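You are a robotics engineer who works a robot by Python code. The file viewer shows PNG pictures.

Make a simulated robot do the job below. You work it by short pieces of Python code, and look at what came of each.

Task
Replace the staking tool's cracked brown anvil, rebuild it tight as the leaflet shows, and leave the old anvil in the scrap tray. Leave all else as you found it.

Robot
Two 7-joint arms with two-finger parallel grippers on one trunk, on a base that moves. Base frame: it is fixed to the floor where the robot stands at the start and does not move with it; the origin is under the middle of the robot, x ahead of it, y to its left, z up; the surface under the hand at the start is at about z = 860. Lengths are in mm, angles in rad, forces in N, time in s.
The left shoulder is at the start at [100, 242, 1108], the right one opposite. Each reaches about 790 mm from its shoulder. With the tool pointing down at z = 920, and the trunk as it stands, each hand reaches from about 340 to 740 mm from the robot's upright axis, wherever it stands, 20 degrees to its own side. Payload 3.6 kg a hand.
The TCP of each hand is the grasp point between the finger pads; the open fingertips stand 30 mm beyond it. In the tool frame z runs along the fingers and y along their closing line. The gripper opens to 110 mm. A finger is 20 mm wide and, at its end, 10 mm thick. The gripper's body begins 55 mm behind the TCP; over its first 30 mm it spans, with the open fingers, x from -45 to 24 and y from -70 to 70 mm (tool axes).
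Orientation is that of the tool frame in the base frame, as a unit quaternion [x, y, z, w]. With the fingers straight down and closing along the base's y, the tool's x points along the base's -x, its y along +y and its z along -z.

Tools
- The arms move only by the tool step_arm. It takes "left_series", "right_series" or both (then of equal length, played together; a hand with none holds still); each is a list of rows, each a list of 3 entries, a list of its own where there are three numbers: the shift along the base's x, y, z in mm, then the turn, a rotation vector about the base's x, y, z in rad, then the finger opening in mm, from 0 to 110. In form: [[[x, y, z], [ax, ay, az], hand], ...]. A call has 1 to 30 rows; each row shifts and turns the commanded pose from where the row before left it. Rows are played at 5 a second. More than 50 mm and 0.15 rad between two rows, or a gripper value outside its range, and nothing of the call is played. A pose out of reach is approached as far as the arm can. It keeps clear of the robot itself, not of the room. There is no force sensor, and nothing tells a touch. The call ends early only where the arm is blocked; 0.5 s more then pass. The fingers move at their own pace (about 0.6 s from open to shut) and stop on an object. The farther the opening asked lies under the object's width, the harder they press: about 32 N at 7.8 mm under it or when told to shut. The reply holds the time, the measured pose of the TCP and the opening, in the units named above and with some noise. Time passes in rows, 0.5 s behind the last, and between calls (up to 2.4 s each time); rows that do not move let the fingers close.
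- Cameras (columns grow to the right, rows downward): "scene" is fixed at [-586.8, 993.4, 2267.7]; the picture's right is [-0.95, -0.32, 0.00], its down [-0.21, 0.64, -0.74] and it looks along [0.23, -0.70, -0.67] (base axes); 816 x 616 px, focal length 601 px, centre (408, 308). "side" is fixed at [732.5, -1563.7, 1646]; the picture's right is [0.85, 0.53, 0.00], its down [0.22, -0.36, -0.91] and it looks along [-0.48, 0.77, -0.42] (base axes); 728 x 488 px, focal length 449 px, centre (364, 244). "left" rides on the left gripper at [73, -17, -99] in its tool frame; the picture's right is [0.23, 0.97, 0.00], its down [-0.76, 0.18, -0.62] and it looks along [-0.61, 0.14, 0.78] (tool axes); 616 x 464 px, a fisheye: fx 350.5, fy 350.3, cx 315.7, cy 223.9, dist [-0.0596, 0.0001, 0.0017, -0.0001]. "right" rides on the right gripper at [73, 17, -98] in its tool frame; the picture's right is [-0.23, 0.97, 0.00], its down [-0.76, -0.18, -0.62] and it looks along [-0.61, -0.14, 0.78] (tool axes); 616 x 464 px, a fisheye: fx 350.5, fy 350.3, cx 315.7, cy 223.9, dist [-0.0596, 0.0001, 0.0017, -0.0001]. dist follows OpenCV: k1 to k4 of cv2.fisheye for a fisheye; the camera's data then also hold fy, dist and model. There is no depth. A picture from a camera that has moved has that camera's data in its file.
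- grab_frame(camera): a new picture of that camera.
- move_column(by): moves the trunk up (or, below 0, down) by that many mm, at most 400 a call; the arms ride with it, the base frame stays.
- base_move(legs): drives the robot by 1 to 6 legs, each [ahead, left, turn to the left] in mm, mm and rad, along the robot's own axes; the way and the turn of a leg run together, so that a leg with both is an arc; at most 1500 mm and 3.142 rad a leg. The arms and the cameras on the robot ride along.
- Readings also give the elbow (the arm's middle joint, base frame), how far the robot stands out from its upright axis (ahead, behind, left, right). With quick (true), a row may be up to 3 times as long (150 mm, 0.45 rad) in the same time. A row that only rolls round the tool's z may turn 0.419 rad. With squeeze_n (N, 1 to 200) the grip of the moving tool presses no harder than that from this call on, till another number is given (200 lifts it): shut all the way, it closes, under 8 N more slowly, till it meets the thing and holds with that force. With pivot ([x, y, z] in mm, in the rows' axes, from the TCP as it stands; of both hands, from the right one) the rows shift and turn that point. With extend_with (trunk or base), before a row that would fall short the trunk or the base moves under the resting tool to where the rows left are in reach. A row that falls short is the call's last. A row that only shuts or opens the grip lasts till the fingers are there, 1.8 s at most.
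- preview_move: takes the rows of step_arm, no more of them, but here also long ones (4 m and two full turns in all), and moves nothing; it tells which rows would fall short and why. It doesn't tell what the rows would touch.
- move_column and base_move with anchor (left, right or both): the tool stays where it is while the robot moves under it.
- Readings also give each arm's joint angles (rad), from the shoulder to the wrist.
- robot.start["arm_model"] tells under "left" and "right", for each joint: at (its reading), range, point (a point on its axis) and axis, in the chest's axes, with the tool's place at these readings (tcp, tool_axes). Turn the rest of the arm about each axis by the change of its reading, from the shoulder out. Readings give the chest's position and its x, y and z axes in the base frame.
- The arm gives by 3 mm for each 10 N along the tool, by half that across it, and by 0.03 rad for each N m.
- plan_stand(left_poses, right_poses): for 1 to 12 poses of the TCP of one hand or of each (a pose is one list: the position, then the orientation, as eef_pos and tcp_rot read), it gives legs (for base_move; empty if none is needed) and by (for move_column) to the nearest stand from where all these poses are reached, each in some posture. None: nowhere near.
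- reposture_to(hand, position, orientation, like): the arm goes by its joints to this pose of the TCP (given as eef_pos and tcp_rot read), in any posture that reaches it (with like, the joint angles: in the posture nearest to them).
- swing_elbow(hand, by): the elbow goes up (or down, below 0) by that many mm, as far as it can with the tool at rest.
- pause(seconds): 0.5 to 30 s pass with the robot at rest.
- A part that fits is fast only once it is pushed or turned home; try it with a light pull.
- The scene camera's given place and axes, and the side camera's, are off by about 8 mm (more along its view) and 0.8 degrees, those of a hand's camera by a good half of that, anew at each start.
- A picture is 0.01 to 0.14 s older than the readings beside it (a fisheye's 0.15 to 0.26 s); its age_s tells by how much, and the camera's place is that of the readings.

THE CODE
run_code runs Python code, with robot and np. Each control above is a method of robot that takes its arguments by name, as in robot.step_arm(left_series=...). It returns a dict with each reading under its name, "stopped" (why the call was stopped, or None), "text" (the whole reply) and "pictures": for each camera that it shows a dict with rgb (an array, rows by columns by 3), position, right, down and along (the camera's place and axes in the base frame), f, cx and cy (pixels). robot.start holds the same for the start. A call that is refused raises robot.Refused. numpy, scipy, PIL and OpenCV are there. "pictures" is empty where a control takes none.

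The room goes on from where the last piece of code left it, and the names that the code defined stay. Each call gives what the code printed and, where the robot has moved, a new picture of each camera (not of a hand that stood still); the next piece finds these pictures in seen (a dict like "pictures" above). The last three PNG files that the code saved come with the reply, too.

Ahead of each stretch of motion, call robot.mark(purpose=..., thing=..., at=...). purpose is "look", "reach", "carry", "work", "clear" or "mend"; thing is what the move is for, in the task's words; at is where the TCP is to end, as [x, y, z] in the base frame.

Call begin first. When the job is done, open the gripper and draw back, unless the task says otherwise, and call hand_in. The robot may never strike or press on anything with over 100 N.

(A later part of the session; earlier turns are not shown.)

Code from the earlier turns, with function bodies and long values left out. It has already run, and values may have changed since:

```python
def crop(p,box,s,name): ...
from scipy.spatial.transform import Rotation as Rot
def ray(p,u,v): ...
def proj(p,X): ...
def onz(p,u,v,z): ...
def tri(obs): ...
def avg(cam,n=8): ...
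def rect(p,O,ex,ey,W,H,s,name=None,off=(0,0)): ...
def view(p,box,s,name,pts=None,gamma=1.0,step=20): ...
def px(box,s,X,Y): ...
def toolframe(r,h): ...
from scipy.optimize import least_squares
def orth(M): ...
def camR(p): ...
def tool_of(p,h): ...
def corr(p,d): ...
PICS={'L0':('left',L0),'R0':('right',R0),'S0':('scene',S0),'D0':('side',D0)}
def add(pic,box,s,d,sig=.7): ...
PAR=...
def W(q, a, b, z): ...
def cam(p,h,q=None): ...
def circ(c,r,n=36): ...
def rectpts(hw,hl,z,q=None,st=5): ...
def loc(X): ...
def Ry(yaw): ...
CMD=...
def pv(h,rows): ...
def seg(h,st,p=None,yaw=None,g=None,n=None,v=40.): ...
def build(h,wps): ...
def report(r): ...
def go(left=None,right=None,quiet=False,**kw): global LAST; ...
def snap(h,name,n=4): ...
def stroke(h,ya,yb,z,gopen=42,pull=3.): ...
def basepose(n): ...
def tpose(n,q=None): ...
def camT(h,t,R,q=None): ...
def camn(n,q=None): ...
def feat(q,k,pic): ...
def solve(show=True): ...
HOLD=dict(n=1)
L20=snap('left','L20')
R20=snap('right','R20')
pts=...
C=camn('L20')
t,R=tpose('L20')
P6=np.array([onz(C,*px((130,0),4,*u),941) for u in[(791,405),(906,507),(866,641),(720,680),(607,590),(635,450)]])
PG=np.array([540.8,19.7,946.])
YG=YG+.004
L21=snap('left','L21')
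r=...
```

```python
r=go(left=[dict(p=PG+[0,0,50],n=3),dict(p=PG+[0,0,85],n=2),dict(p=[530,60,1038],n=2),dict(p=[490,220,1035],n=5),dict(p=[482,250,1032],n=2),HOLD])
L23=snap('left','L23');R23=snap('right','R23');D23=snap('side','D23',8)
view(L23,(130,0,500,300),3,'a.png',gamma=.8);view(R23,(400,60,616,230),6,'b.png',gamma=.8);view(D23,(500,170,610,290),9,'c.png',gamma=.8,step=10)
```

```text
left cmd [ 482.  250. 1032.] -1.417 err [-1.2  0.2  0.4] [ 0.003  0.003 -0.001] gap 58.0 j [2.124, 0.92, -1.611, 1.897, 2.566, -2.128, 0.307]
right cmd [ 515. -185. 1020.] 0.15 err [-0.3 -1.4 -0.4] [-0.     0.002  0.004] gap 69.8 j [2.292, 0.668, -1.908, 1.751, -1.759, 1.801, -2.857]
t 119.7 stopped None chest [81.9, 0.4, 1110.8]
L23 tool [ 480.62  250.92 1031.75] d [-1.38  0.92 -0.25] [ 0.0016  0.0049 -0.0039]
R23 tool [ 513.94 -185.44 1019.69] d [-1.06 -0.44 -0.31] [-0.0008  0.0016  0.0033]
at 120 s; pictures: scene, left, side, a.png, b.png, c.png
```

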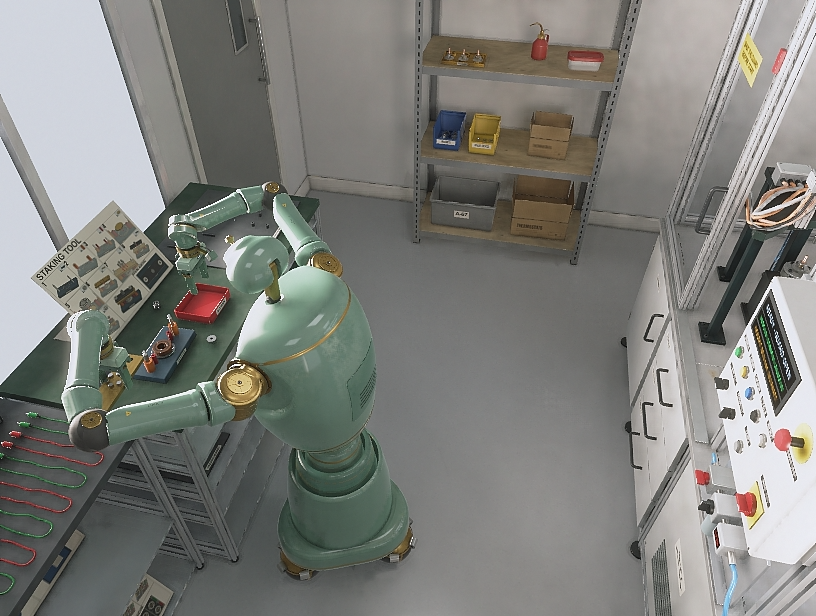

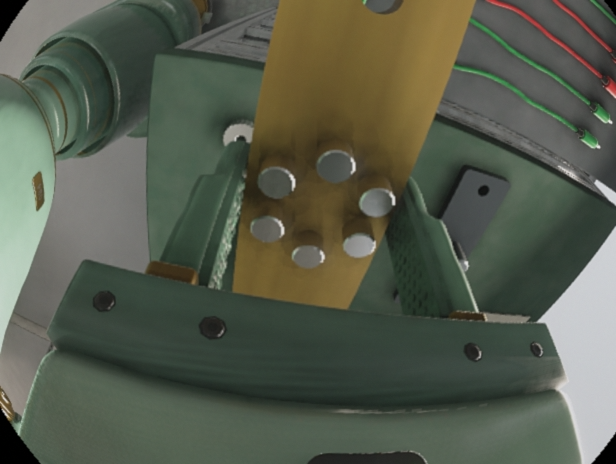

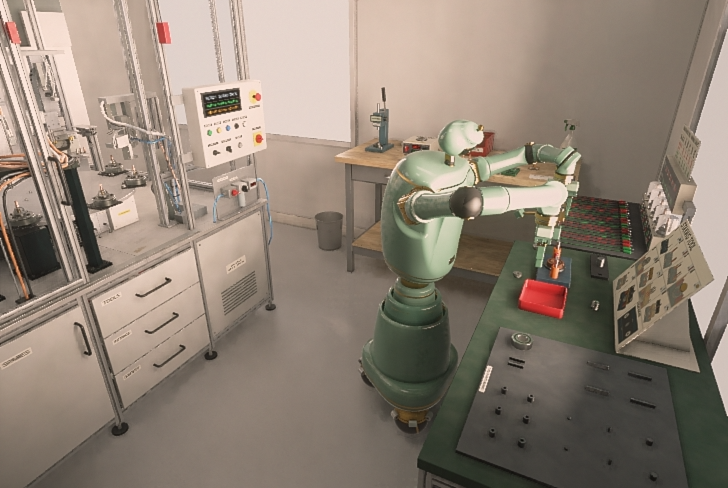

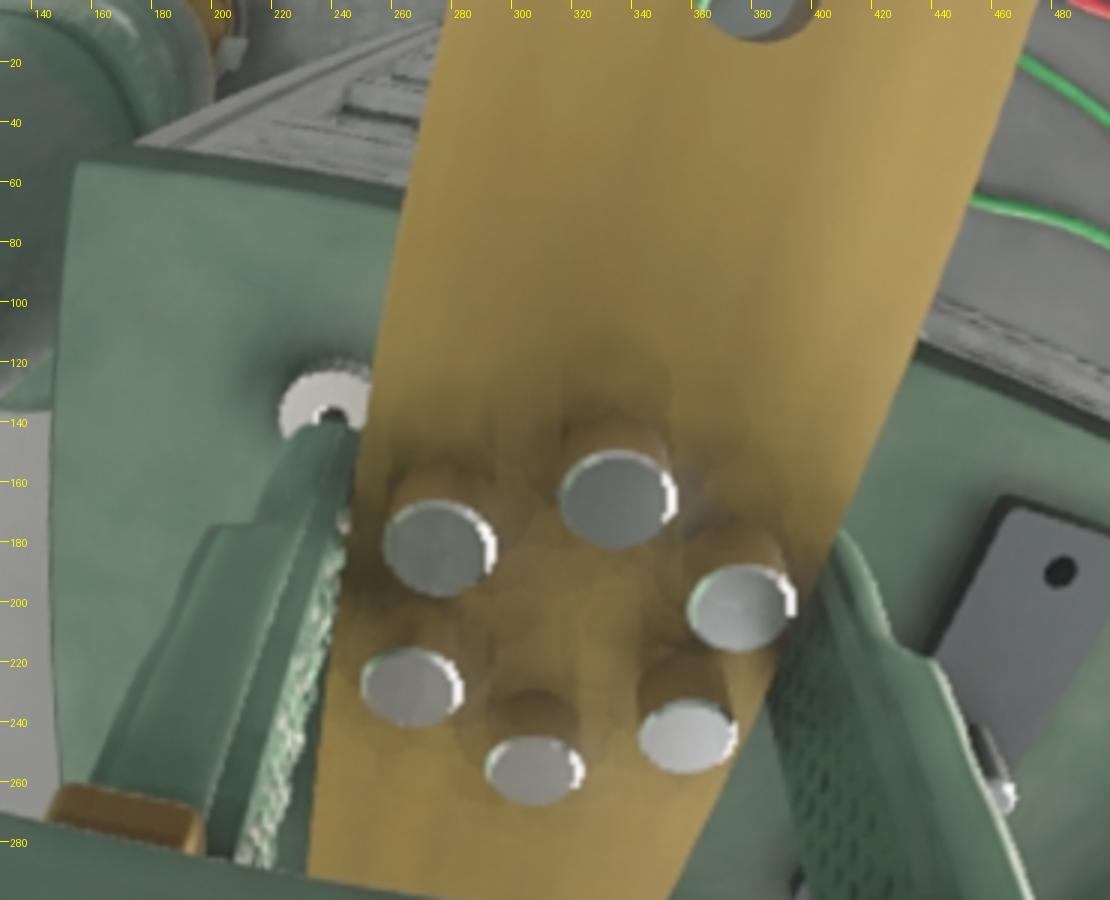

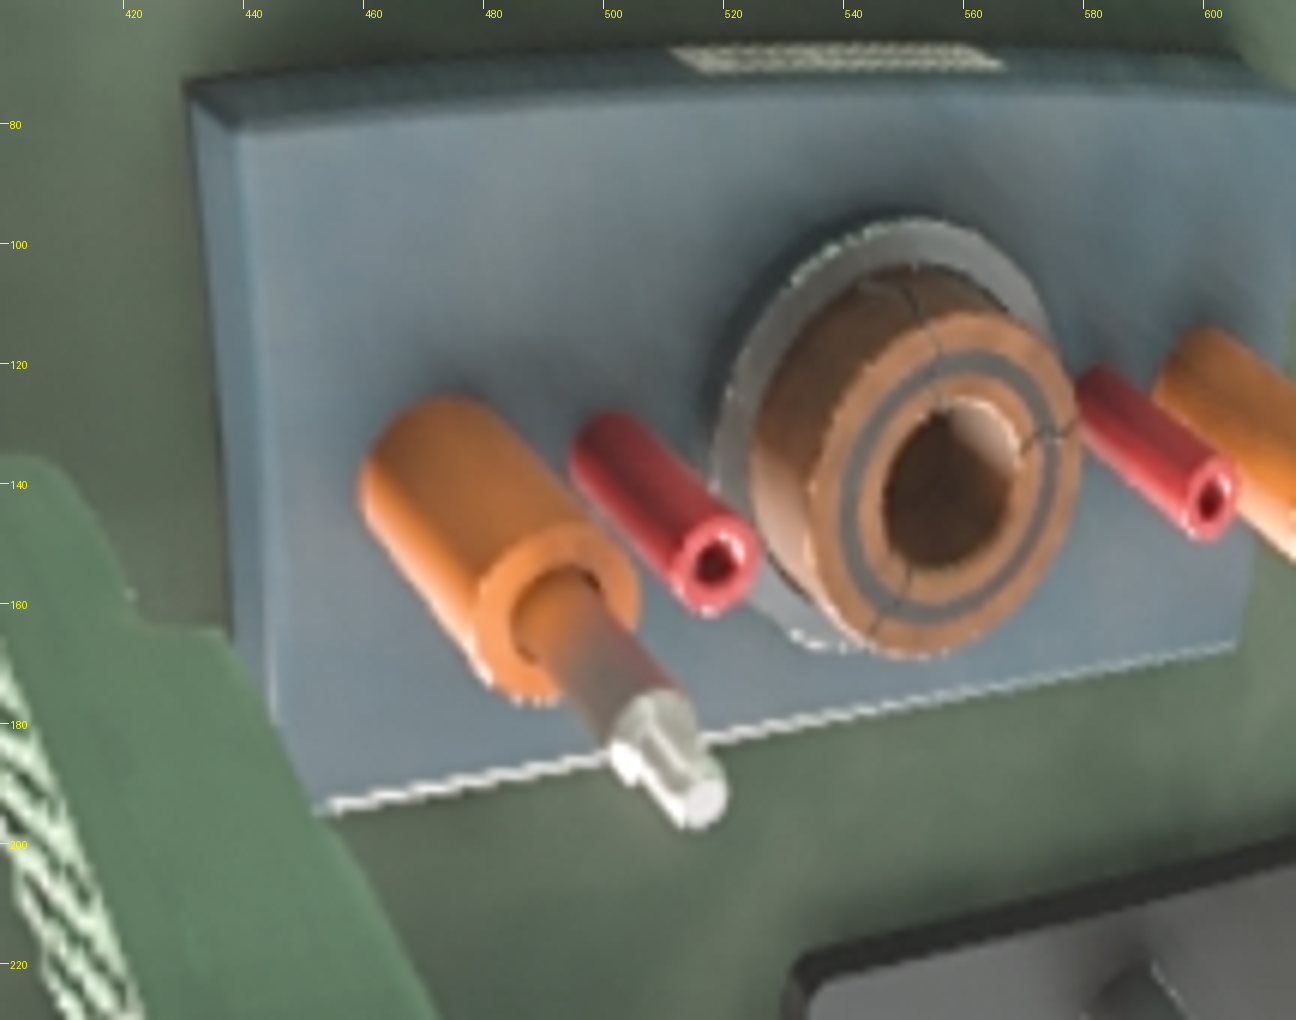

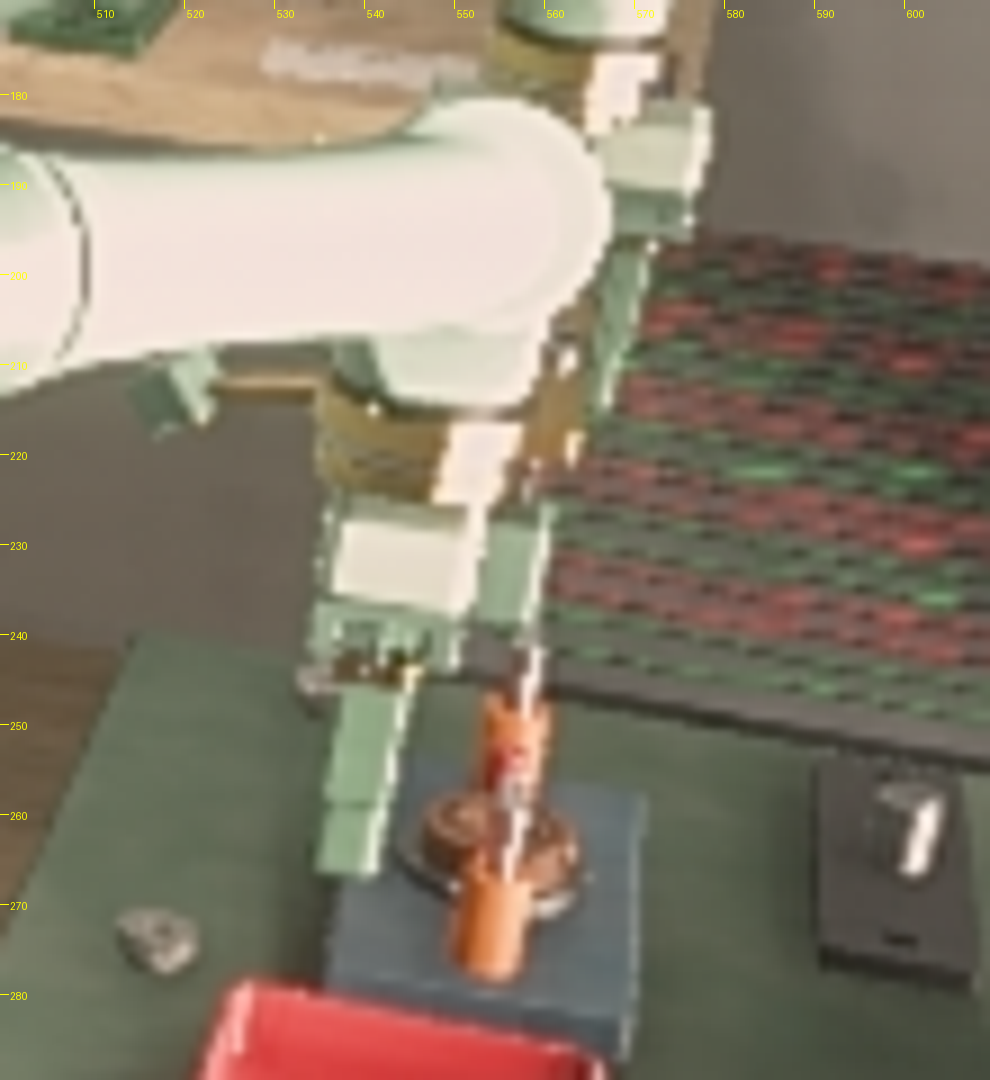

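```python
def fitcirc(obs,x0,fix={}):
    # obs: list of (cam, [(u,v)...]); x0 = dict x,y,z,r
    ks=[k for k in 'xyzr' if k not in fix]
    def res(v):
        q={**x0,**fix,**dict(zip(ks,v))};out=[]
        for C,uv in obs:
            for u in uv:
                X=onz(C,*u,q['z']);out.append(np.hypot(X[0]-q['x'],X[1]-q['y'])-q['r'])
        return out
    o=least_squares(res,[x0[k] for k in ks]);q={**x0,**fix,**dict(zip(ks,o.x))}
    print({k:round(float(v),1) for k,v in q.items()},'rms',np.sqrt(np.mean(o.fun**2)).round(2));return q
C=camn('R23');b=(400,60)
top=[px(b,6,*u) for u in[(970,312),(1040,340),(1080,430),(1050,560),(1000,620),(920,660),(850,630),(812,560),(812,480),(840,410),(900,340)]]
fitcirc([(C,top)],dict(x=540,y=20,z=900,r=28),dict(x=PAR['cx'],y=PAR['cy']))
ring=[px(b,6,*u) for u in[(920,218),(850,235),(790,285),(730,380),(713,480),(800,640),(1000,245),(1045,320)]]
fitcirc([(C,ring)],dict(x=540,y=20,z=885,r=35),dict(x=PAR['cx'],y=PAR['cy']))
view(R23,(0,90,130,240),8,'a.png',gamma=.8,step=10);view(D23,(500,325,545,360),20,'b.png',gamma=.8,step=10)
for u in[(171,103),(366,57),(386,207),(222,231)]:print('tray',onz(C,*u,893).round())
ga=[[list(np.array([540,20,1030])-CMD['right']['p']),[0,0,-1.57],70],[[0,0,-110],[0,0,0],70],[[0,0,110],[0,0,0],70],[[0,-235,0],[0,0,0],70],[[0,0,-130],[0,0,0],70],[[0,0,100],[0,0,0],70],[[20,-255,0],[0,0,0],70],[[0,0,-100],[0,0,0],70]]
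pv('right',ga)
```

```text
{'x': 539.8, 'y': 20.4, 'z': 902.2, 'r': 27.7} rms 0.47
{'x': 539.8, 'y': 20.4, 'z': 887.0, 'r': 36.0} rms 0.61
tray [ 499. -289.  893.]
tray [ 481. -148.  893.]
tray [ 607. -133.  893.]
tray [ 621. -276.  893.]
every row is in reach
at 120 s; pictures: scene, side, a.png, b.png
```

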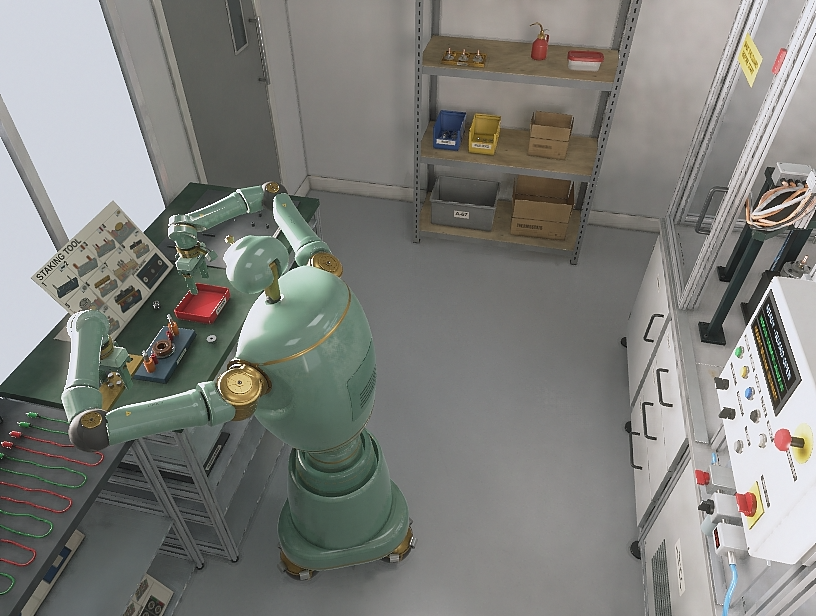

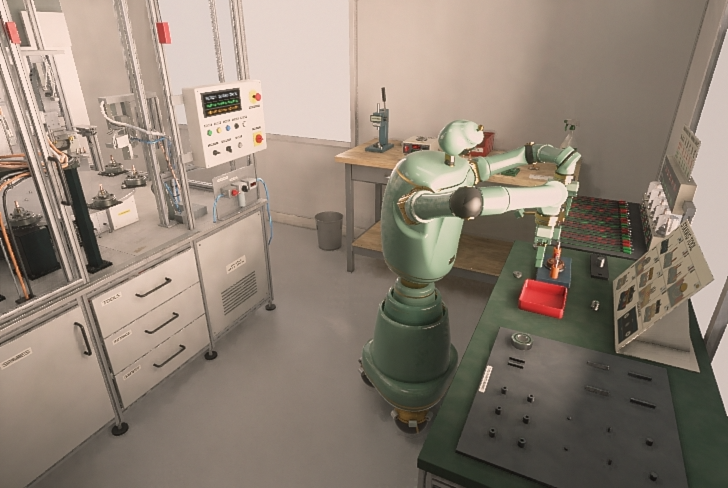

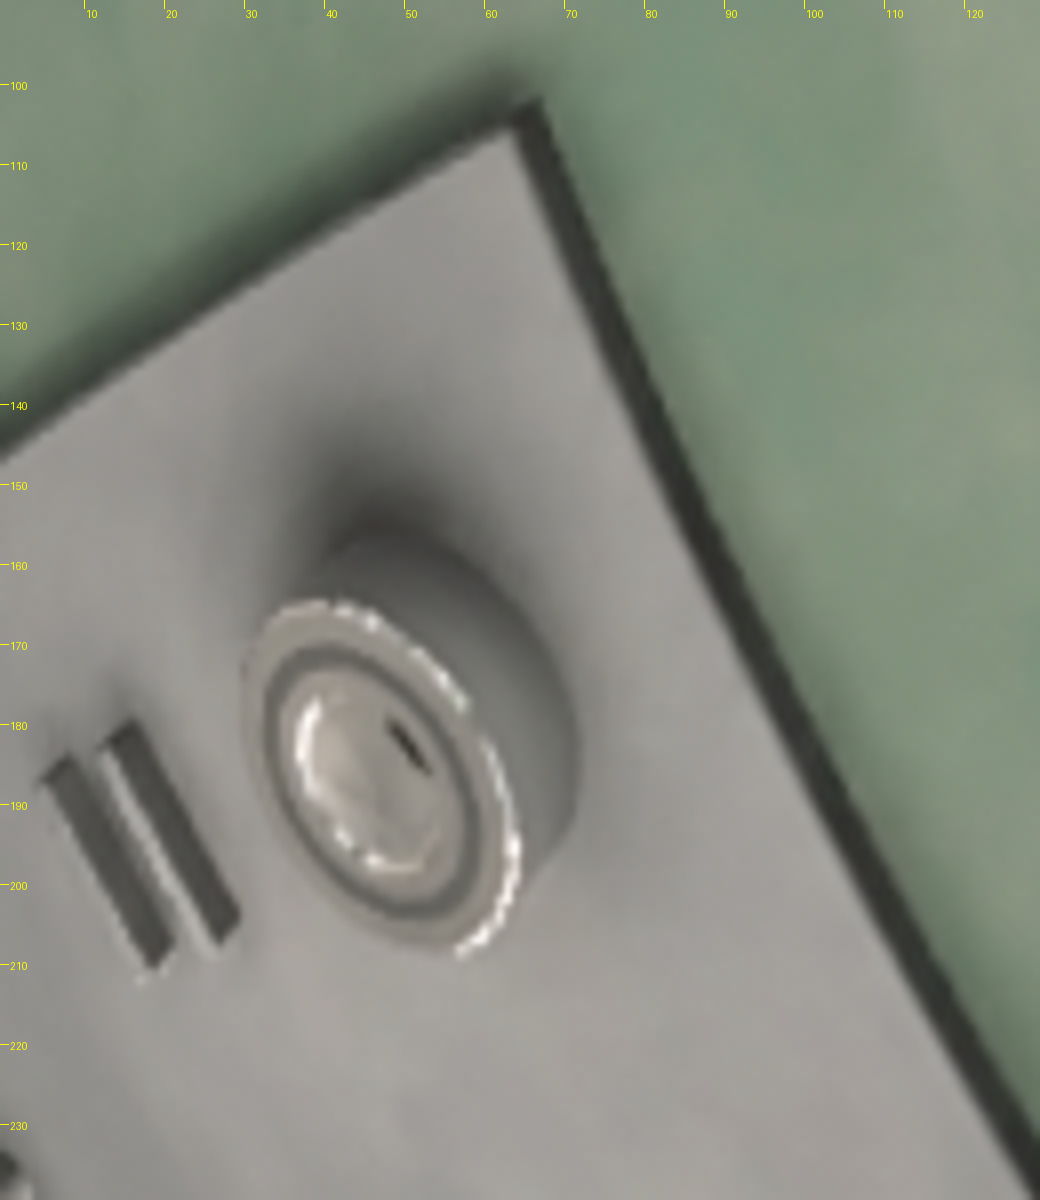

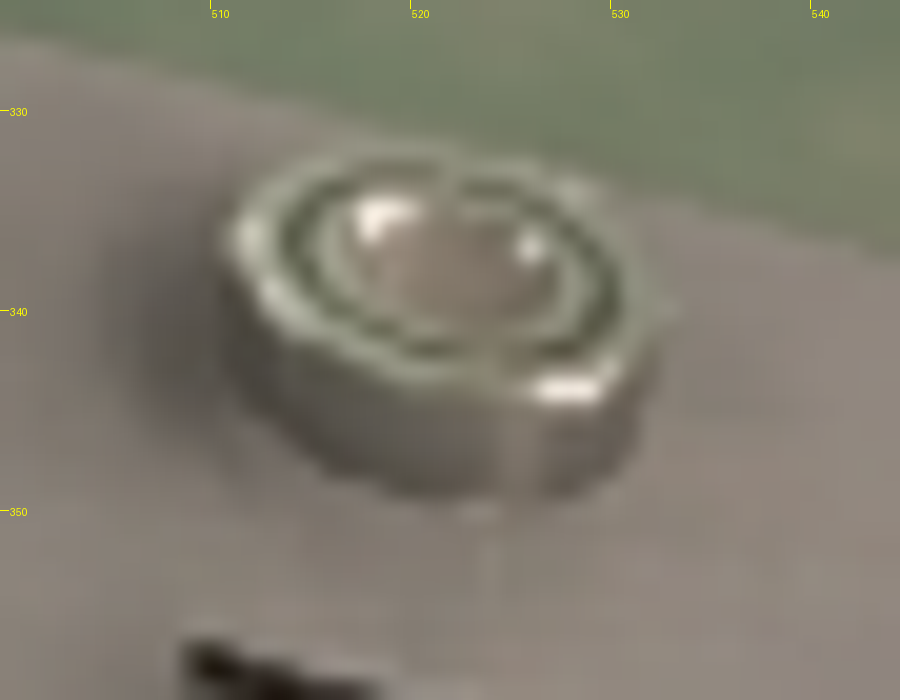

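```python
NA,rr=tri([(camn('R23'),*px((0,90),8,372,782)),(cam(D23,'side'),*px((500,325),20,447,265)),(camn('R0'),*px((0,170),5,367,432))]);print(NA,rr)
robot.mark(purpose='reach',thing='cracked brown anvil',at=[540,20,920])
YA=PAR['yaw']-np.pi/2
r=go(right=[dict(p=[538,0,1010],yaw=YA+.15,g=75),dict(p=[540.3,21.3,975],yaw=YA,g=76,n=2),HOLD])
R24=snap('right','R24')
pts=np.vstack([circ(W(PAR,0,s*PAR['d'],PAR['zs']),3,12) for s in(-1,1)]+[circ(W(PAR,0,0,902),28),circ(W(PAR,0,0,887),36),rectpts(PAR['bw'],PAR['bl'],PAR['z0']+PAR['bh'])])
view(R24,(150,0,480,290),4,'a.png',proj(camn('R24'),pts),gamma=.8)
```

```text
[ 553.96124711 -473.96490945  883.59427664] [array([ 0.1, -1. ]), array([0.5, 0. ]), array([-0.5,  0. ])]
left cmd [ 482.  250. 1032.] -1.417 err [-1.7  0.1 -0.1] [-0.     0.003 -0.004] gap 58.0 j [2.124, 0.92, -1.611, 1.901, 2.564, -2.126, 0.309]
right cmd [540.3  21.3 975. ] -1.421 err [-0.5 -1.3  1.2] [-0.003 -0.     0.009] gap 75.7 j [2.065, 0.073, -1.765, 1.297, -1.827, 1.791, -1.105]
t 123.3 stopped None chest [82.2, 0.5, 1111.4]
R24 tool [539.73  20.7  975.4 ] d [-0.57 -0.6   0.4 ] [-0.0028 -0.0013  0.0083]
at 123 s; pictures: scene, right, side, a.png
```

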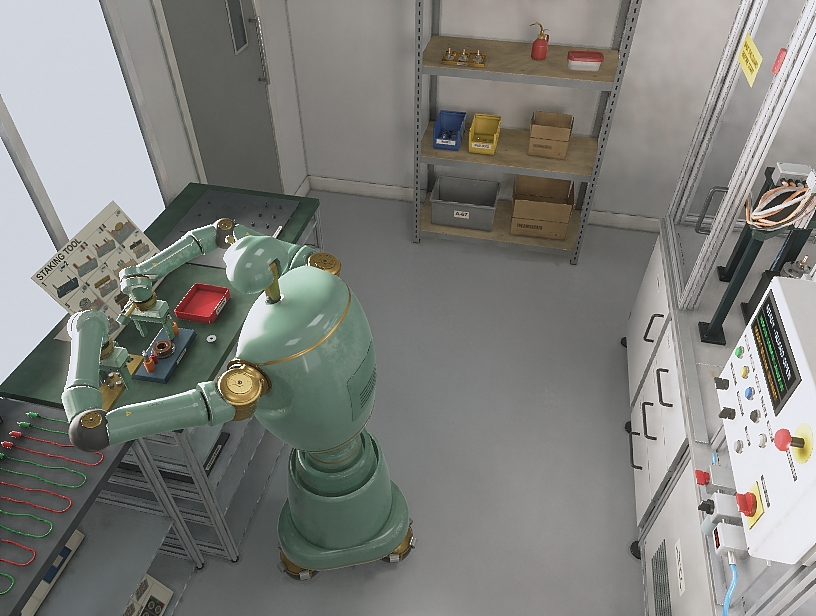

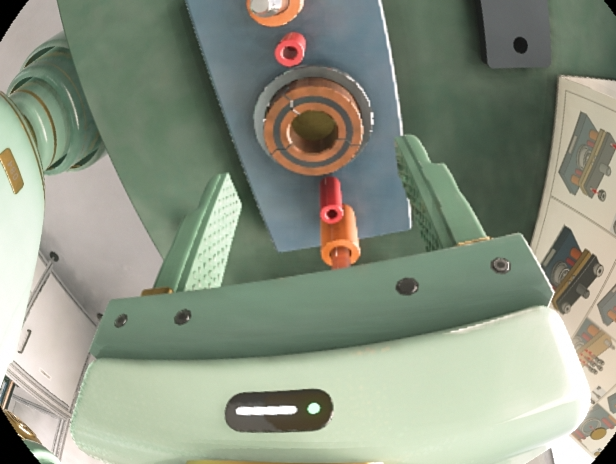

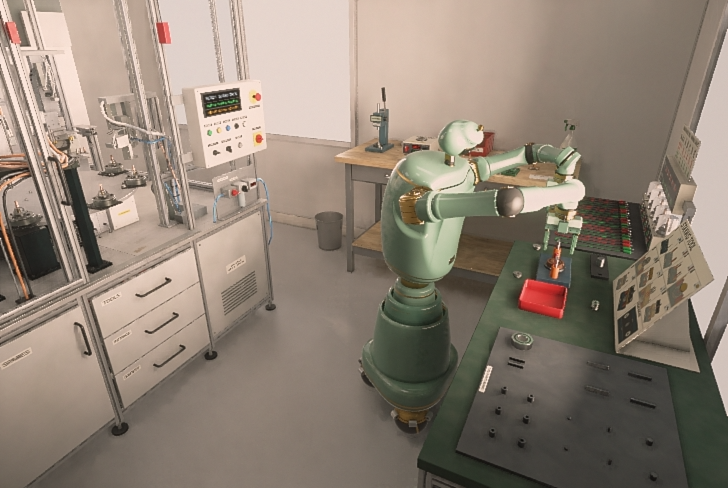

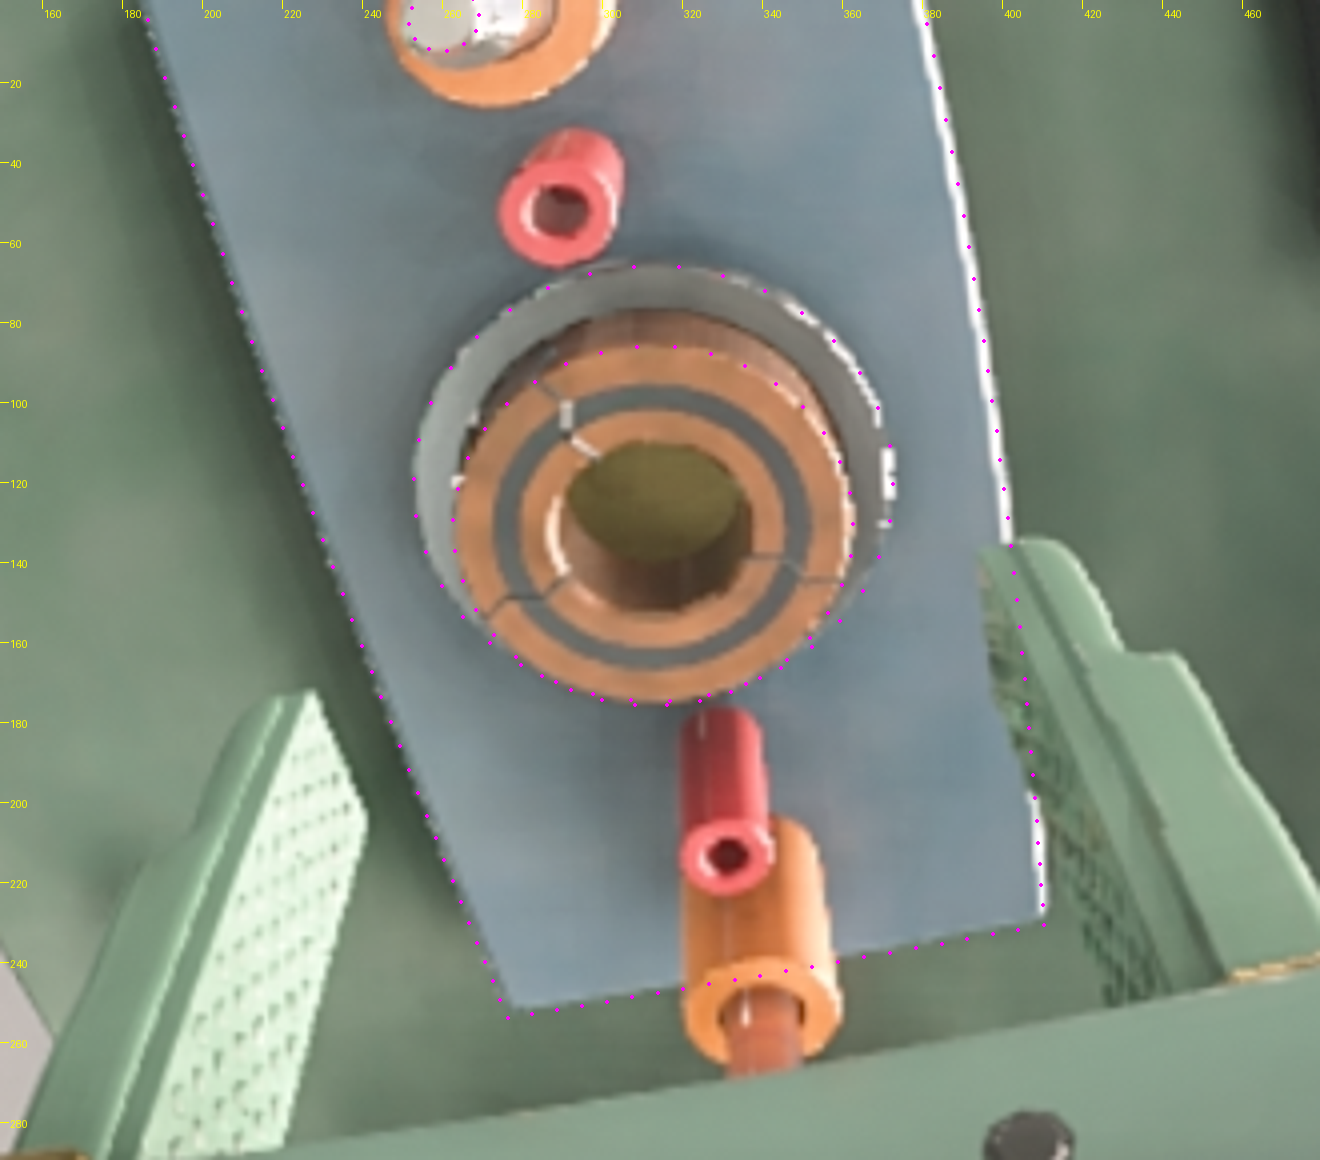

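```python
PA=np.array([540.3,21.3,919.5])
r=go(right=[dict(p=[540.3,21.3,935],g=72,n=2),dict(p=PA,g=70,n=2),dict(g=0)])
R25=snap('right','R25')
if 52<r['right_finger_gap']<58:
    robot.mark(purpose='carry',thing='cracked brown anvil',at=[552,-211,903])
    r=go(right=[dict(p=PA+[0,0,12],n=2),dict(p=PA+[0,0,55],n=2),HOLD])
    R26=snap('right','R26')
    view(R25,(150,0,480,290),3.5,'a.png',gamma=.8);view(R26,(150,0,480,290),3.5,'b.png',gamma=.8)
```

```text
left cmd [ 482.  250. 1032.] -1.417 err [-1.7  0.  -0.1] [-0.     0.003 -0.004] gap 58.0 j [2.124, 0.92, -1.611, 1.901, 2.566, -2.126, 0.309]
right cmd [540.3  21.3 919.5] -1.421 err [ 0.2 -0.5  1.3] [-0.     0.003  0.009] gap 55.7 j [1.96, 0.073, -1.794, 1.311, -1.869, 1.693, -1.042]
t 125.5 stopped None chest [82.1, 0.5, 1111.4]
R25 tool [539.96  21.36 920.92] d [-0.34  0.06  1.42] [-0.0001  0.0029  0.0102]
left cmd [ 482.  250. 1032.] -1.417 err [-1.6  0.2 -0.1] [-0.     0.003 -0.004] gap 58.0 j [2.124, 0.92, -1.611, 1.901, 2.564, -2.126, 0.309]
right cmd [540.3  21.3 974.5] -1.421 err [-0.7 -0.8  0.9] [0.001 0.002 0.009] gap 55.7 j [2.063, 0.075, -1.768, 1.295, -1.819, 1.78, -1.103]
t 126.7 stopped None chest [82.2, 0.6, 1111.4]
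R26 tool [540.09  21.94 975.14] d [-0.21  0.64  0.64] [0.0036 0.0016 0.0075]
at 127 s; pictures: scene, right, side, a.png, b.png
```

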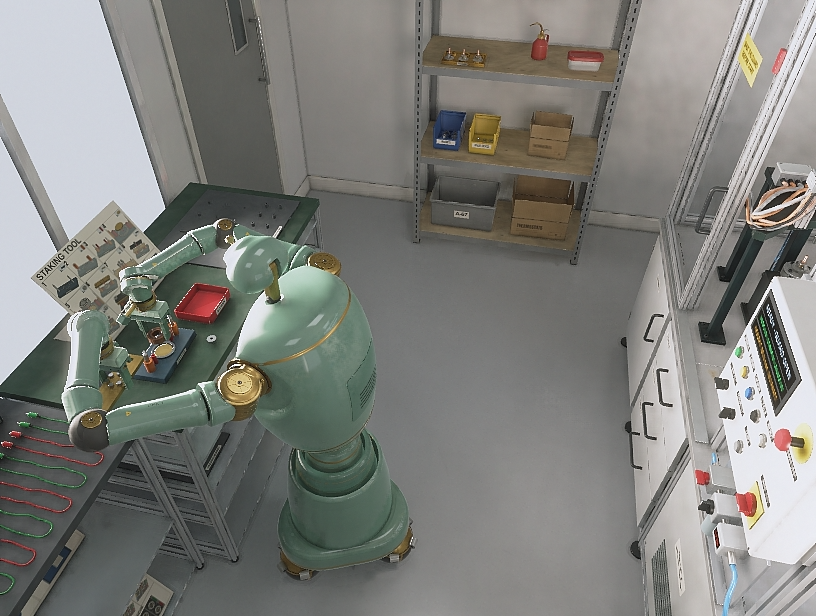

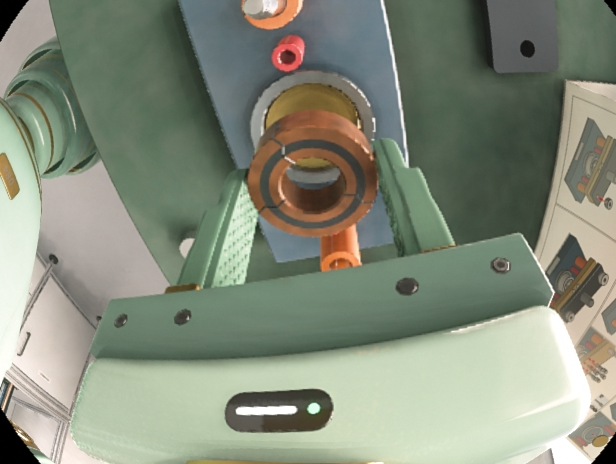

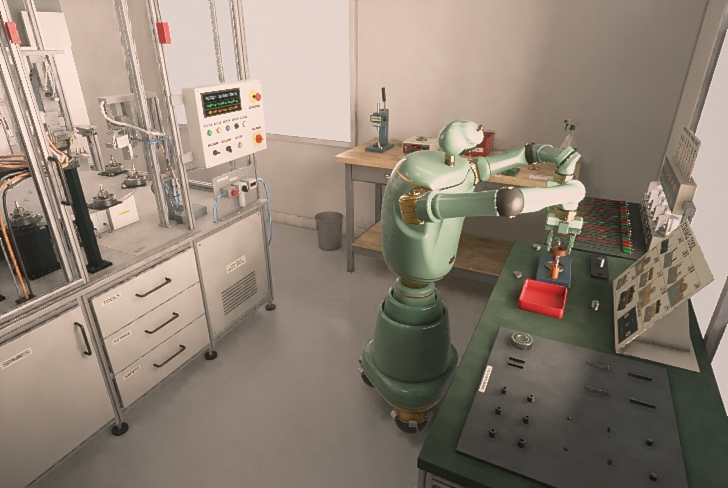

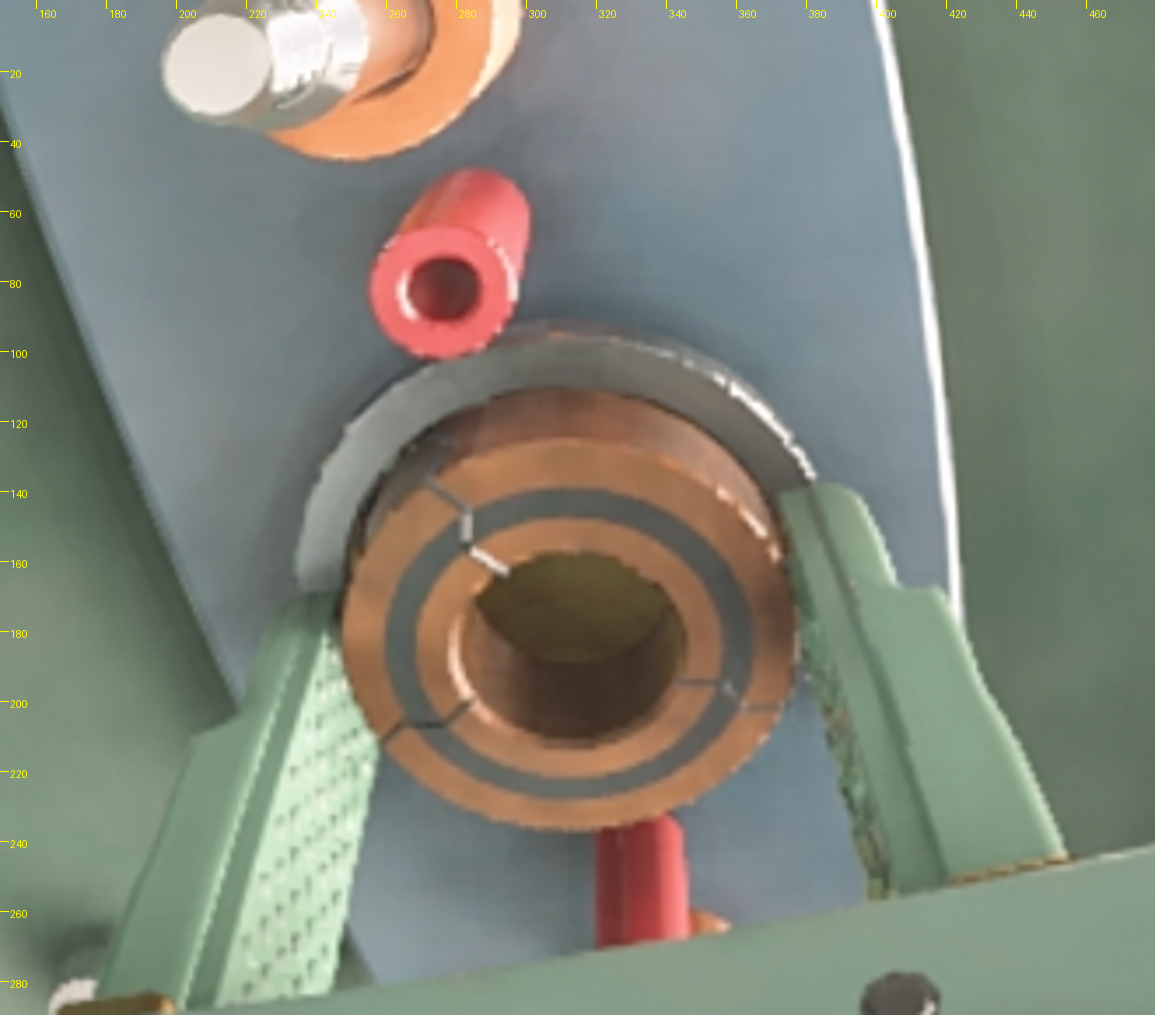

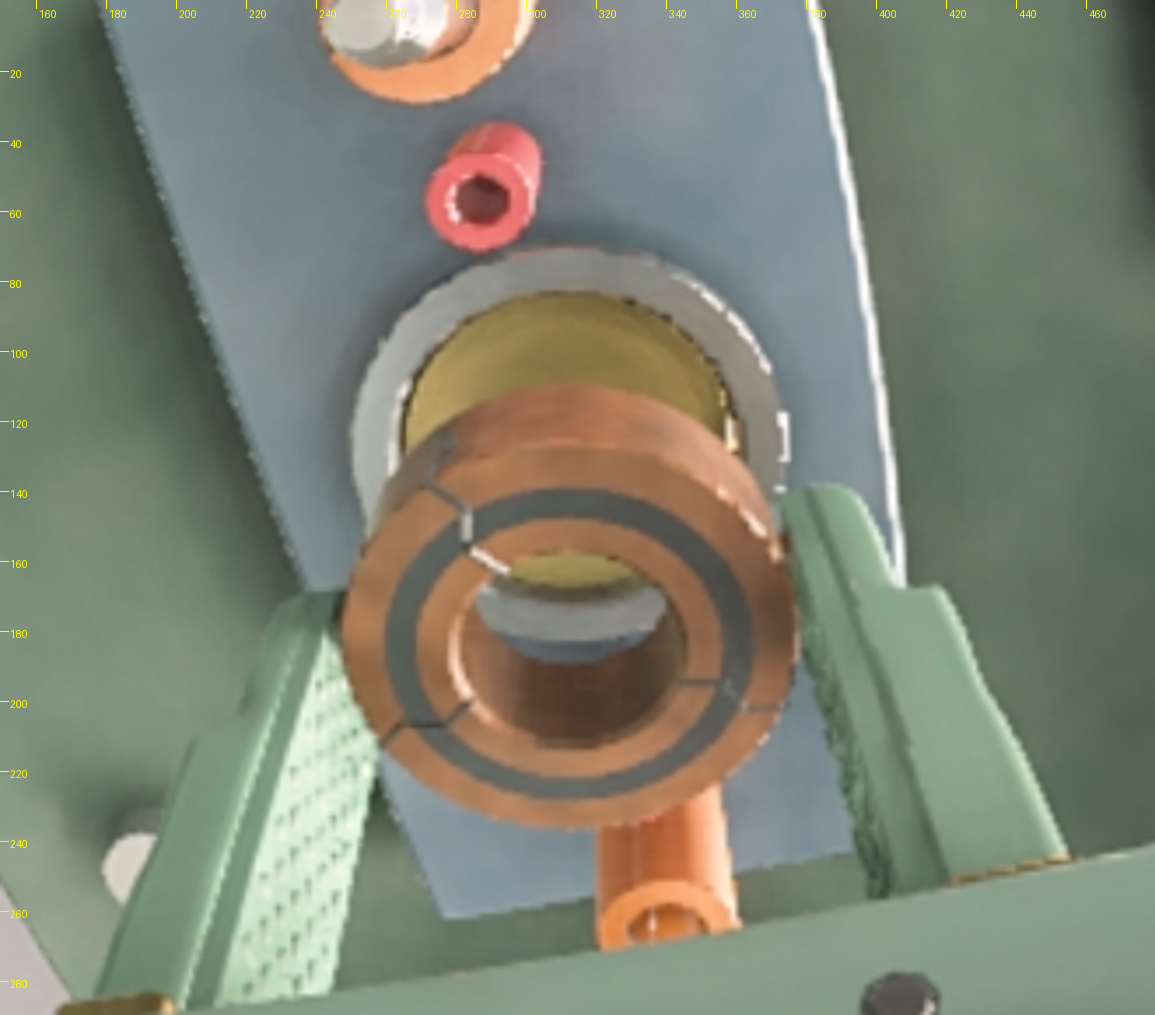

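```python
r=go(right=[dict(p=[541,10,1012],n=1),dict(p=[544,-40,1022],n=2),dict(p=[549,-150,1010],n=3),dict(p=[552,-203,965],n=2),dict(p=[552,-211,920],n=2),dict(p=[552,-211,904],n=2),dict(p=[552,-211,898.5],n=2),HOLD])
R27=snap('right','R27')
```

```text
left cmd [ 482.  250. 1032.] -1.417 err [-1.6  0.  -0. ] [-0.     0.003 -0.004] gap 58.0 j [2.124, 0.92, -1.611, 1.901, 2.564, -2.126, 0.309]
right cmd [ 552.  -211.   898.5] -1.421 err [ 0.7 -1.4  1.8] [-0.     0.003  0.009] gap 55.7 j [1.997, 0.688, -1.908, 1.639, -1.909, 1.616, -1.3]
t 129.7 stopped None chest [82.2, 0.4, 1111.4]
R27 tool [ 551.67 -211.79  899.69] d [-0.33 -0.79  1.19] [0.0003 0.0016 0.0087]
at 130 s; pictures: scene, right, side
```

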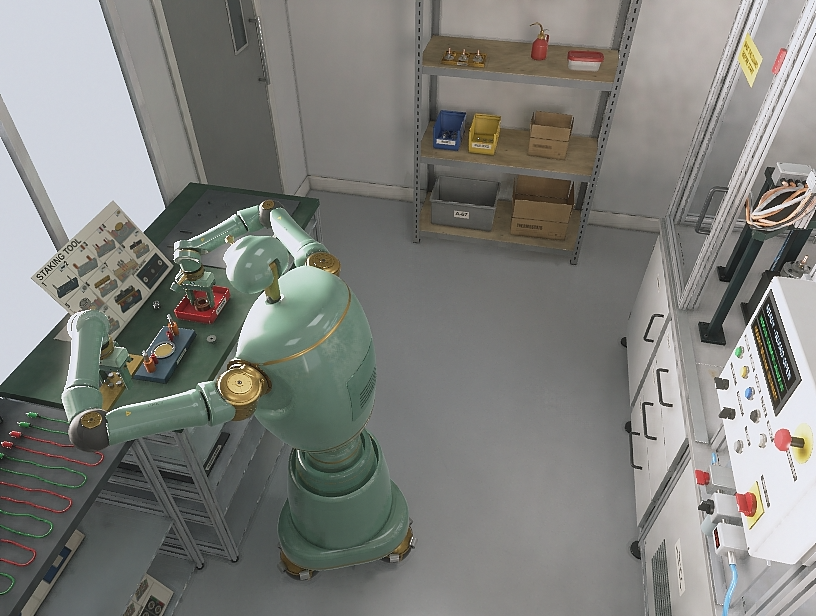

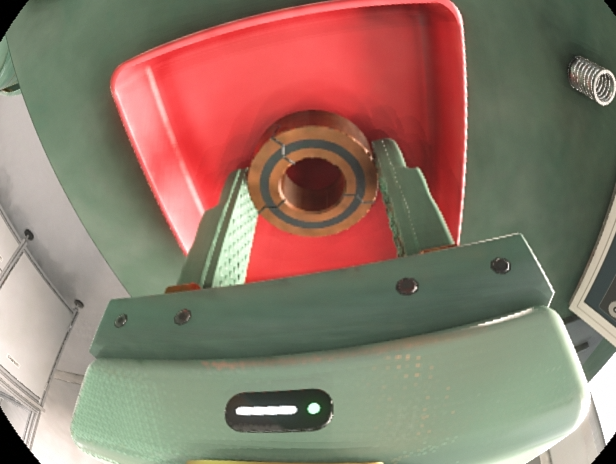

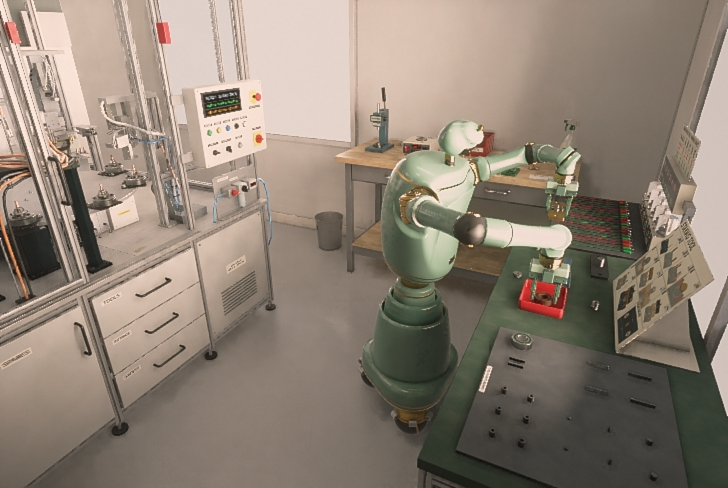

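```python
robot.mark(purpose='clear',thing='cracked brown anvil',at=[552,-215,950])
r=go(right=[dict(g=70),dict(p=[552,-211,945],n=2)],quiet=True)
robot.mark(purpose='reach',thing='new anvil',at=[554,-474,902])
r=go(right=[dict(p=[552,-250,965],n=1,v=50),dict(p=[554,-440,965],g=76,v=48),dict(p=[554,-473,950],n=2),HOLD])
R28=snap('right','R28')
view(R28,(150,0,480,290),4,'a.png',proj(camn('R28'),circ(NA,28)),gamma=.8)
```

```text
left cmd [ 482.  250. 1032.] -1.417 err [-2.1 -0.1 -0.8] [-0.     0.003 -0.004] gap 58.0 j [2.124, 0.92, -1.611, 1.901, 2.566, -2.126, 0.309]
right cmd [ 554. -473.  950.] -1.421 err [-0.9 -1.4  0.4] [0.001 0.007 0.006] gap 75.9 j [2.187, 1.065, -2.061, 1.311, -1.909, 1.792, -2.094]
t 133.2 stopped None chest [82.1, 0.2, 1111.4]
R28 tool [ 552.31 -475.14  948.83] d [-1.69 -2.14 -1.17] [0.0028 0.0054 0.0062]
at 133 s; pictures: scene, right, side, a.png
```

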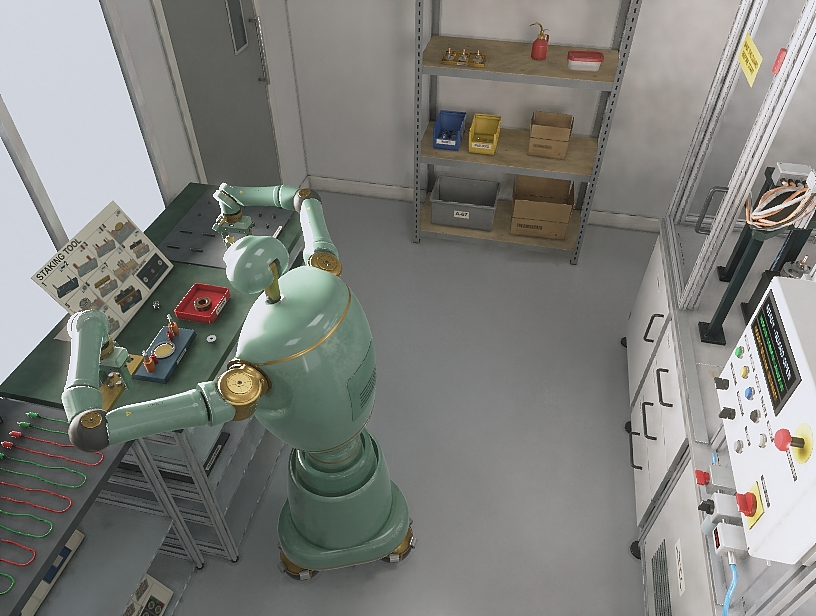

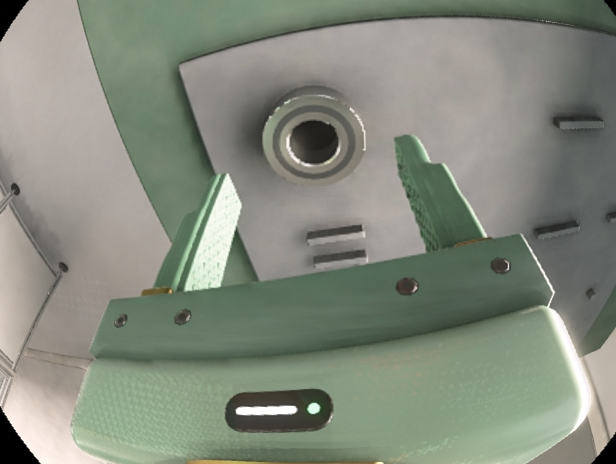

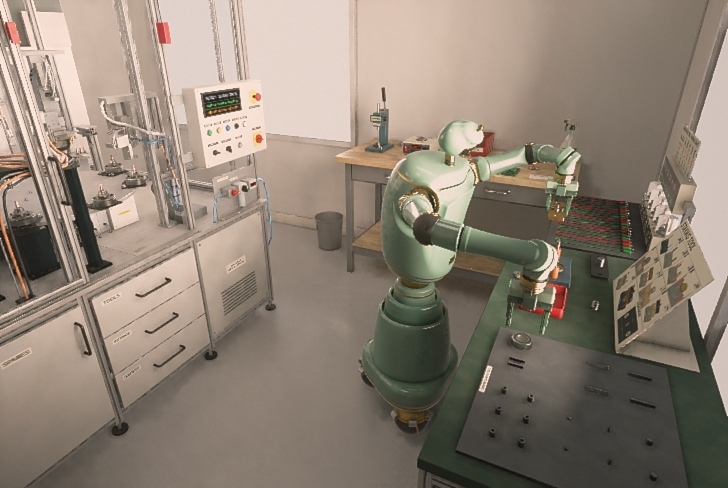

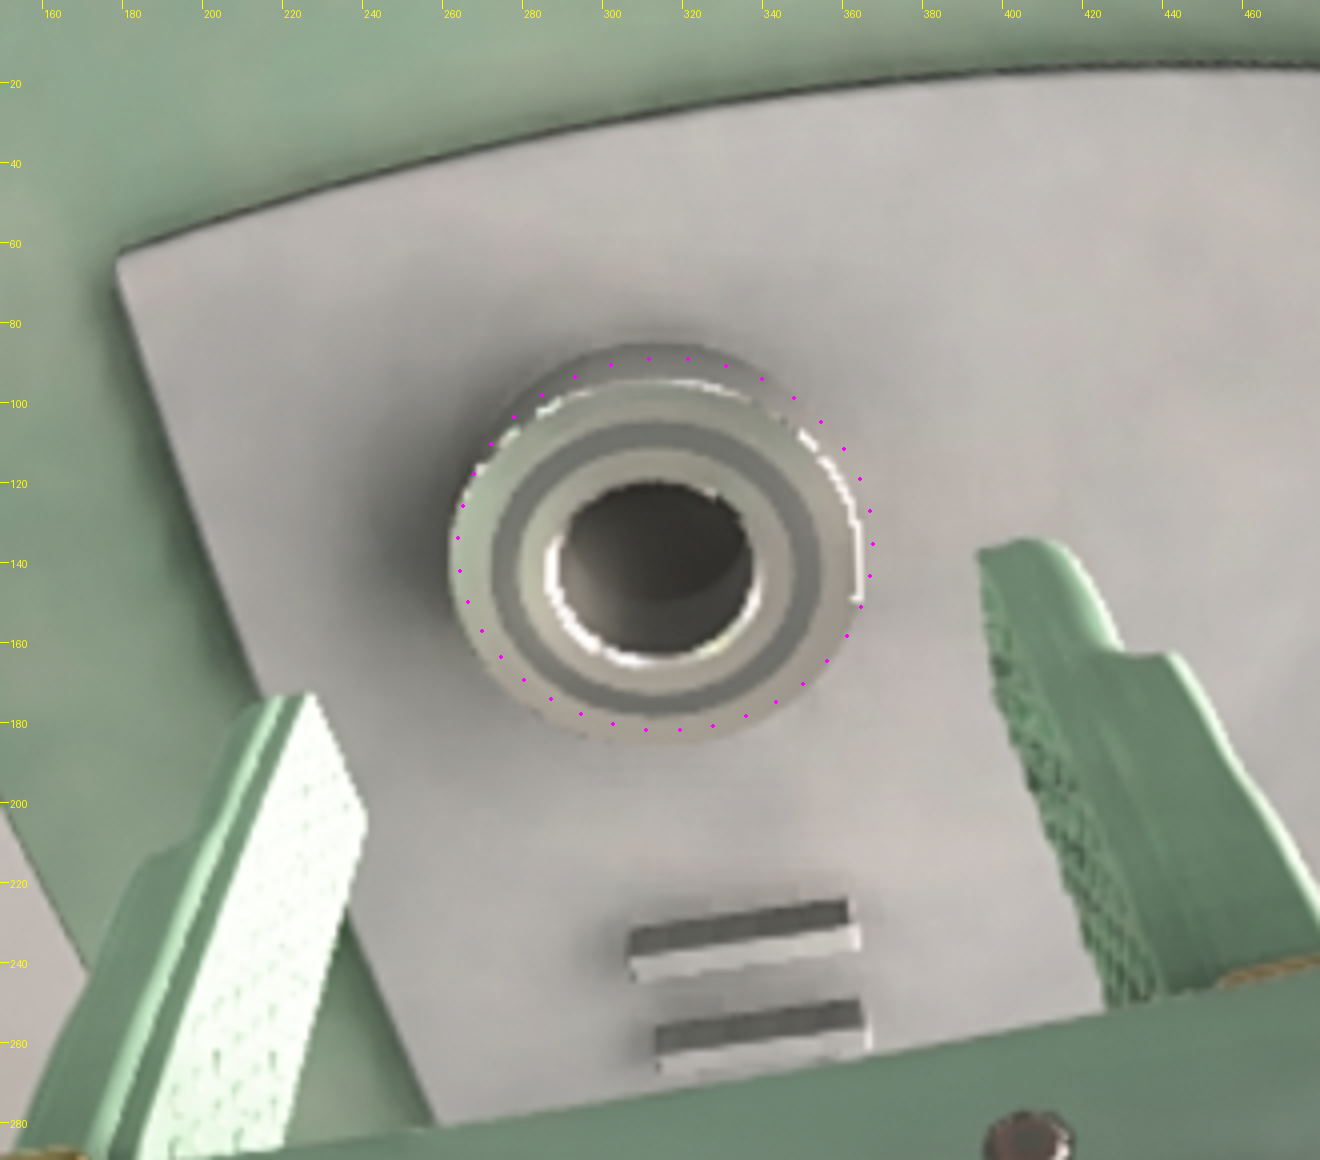

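```python
from scipy.ndimage import map_coordinates, gaussian_filter
def darkring(n,c,r0=20.3,chan=0):
    C=camn(n);g=gaussian_filter(PICS[n][1]['rgb'][...,chan].astype(float),.6);out=[]
    for a in np.linspace(0,2*np.pi,40,endpoint=False):
        rs=np.linspace(r0-4.2,r0+4.2,43);X=np.array(c)+np.c_[rs*np.cos(a),rs*np.sin(a),0*rs];uv=proj(C,X)
        v=map_coordinates(g,[uv[:,1],uv[:,0]],order=1);m=(np.percentile(v,15)+np.percentile(v,70))/2
        w=np.clip(m-v,0,None)
        if w.sum()>0: out.append((uv*w[:,None]).sum(0)/w.sum())
    return C,out
def anvil(n,c,r=None):
    q=dict(x=c[0],y=c[1],z=c[2],r=r or 20.3)
    for i in range(2):
        q=fitcirc([darkring(n,[q['x'],q['y'],q['z']])],q,dict(r=r) if r else dict(z=c[2]))
    t,R=tpose(n);X=np.array([q['x'],q['y'],q['z']]);print(n,'in tool',(R.T@(X-t)).round(2),'world d',(X-t).round(2));return q,R.T@(X-t)
q,_=anvil('R24',[539.8,20.4,902.2]);rr=q['r']
q,AOLD=anvil('R25',[539.8,20.4,902.2],rr)
q,v=anvil('R28',[553,-476,884],rr)
```

```text
{'x': 539.6, 'y': 20.9, 'z': 902.2, 'r': 20.3} rms 0.13
{'x': 539.6, 'y': 20.9, 'z': 902.2, 'r': 20.3} rms 0.1
R24 in tool [ 7.60e-01 -7.00e-02  7.36e+01] world d [ -0.13   0.54 -73.6 ]
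{'x': 540.0, 'y': 21.4, 'z': 903.5, 'r': 20.3} rms 0.12
{'x': 540.0, 'y': 21.4, 'z': 903.4, 'r': 20.3} rms 0.1
R25 in tool [ 0.3  -0.1  17.45] world d [ -0.2    0.28 -17.45]
{'x': 552.4, 'y': -475.8, 'z': 886.3, 'r': 20.3} rms 0.06
{'x': 552.4, 'y': -475.8, 'z': 886.4, 'r': 20.3} rms 0.06
R28 in tool [-1.12 -0.08 63.23] world d [ -0.3   -1.   -63.23]
at 133 s; pictures: none, as the robot has not moved
```

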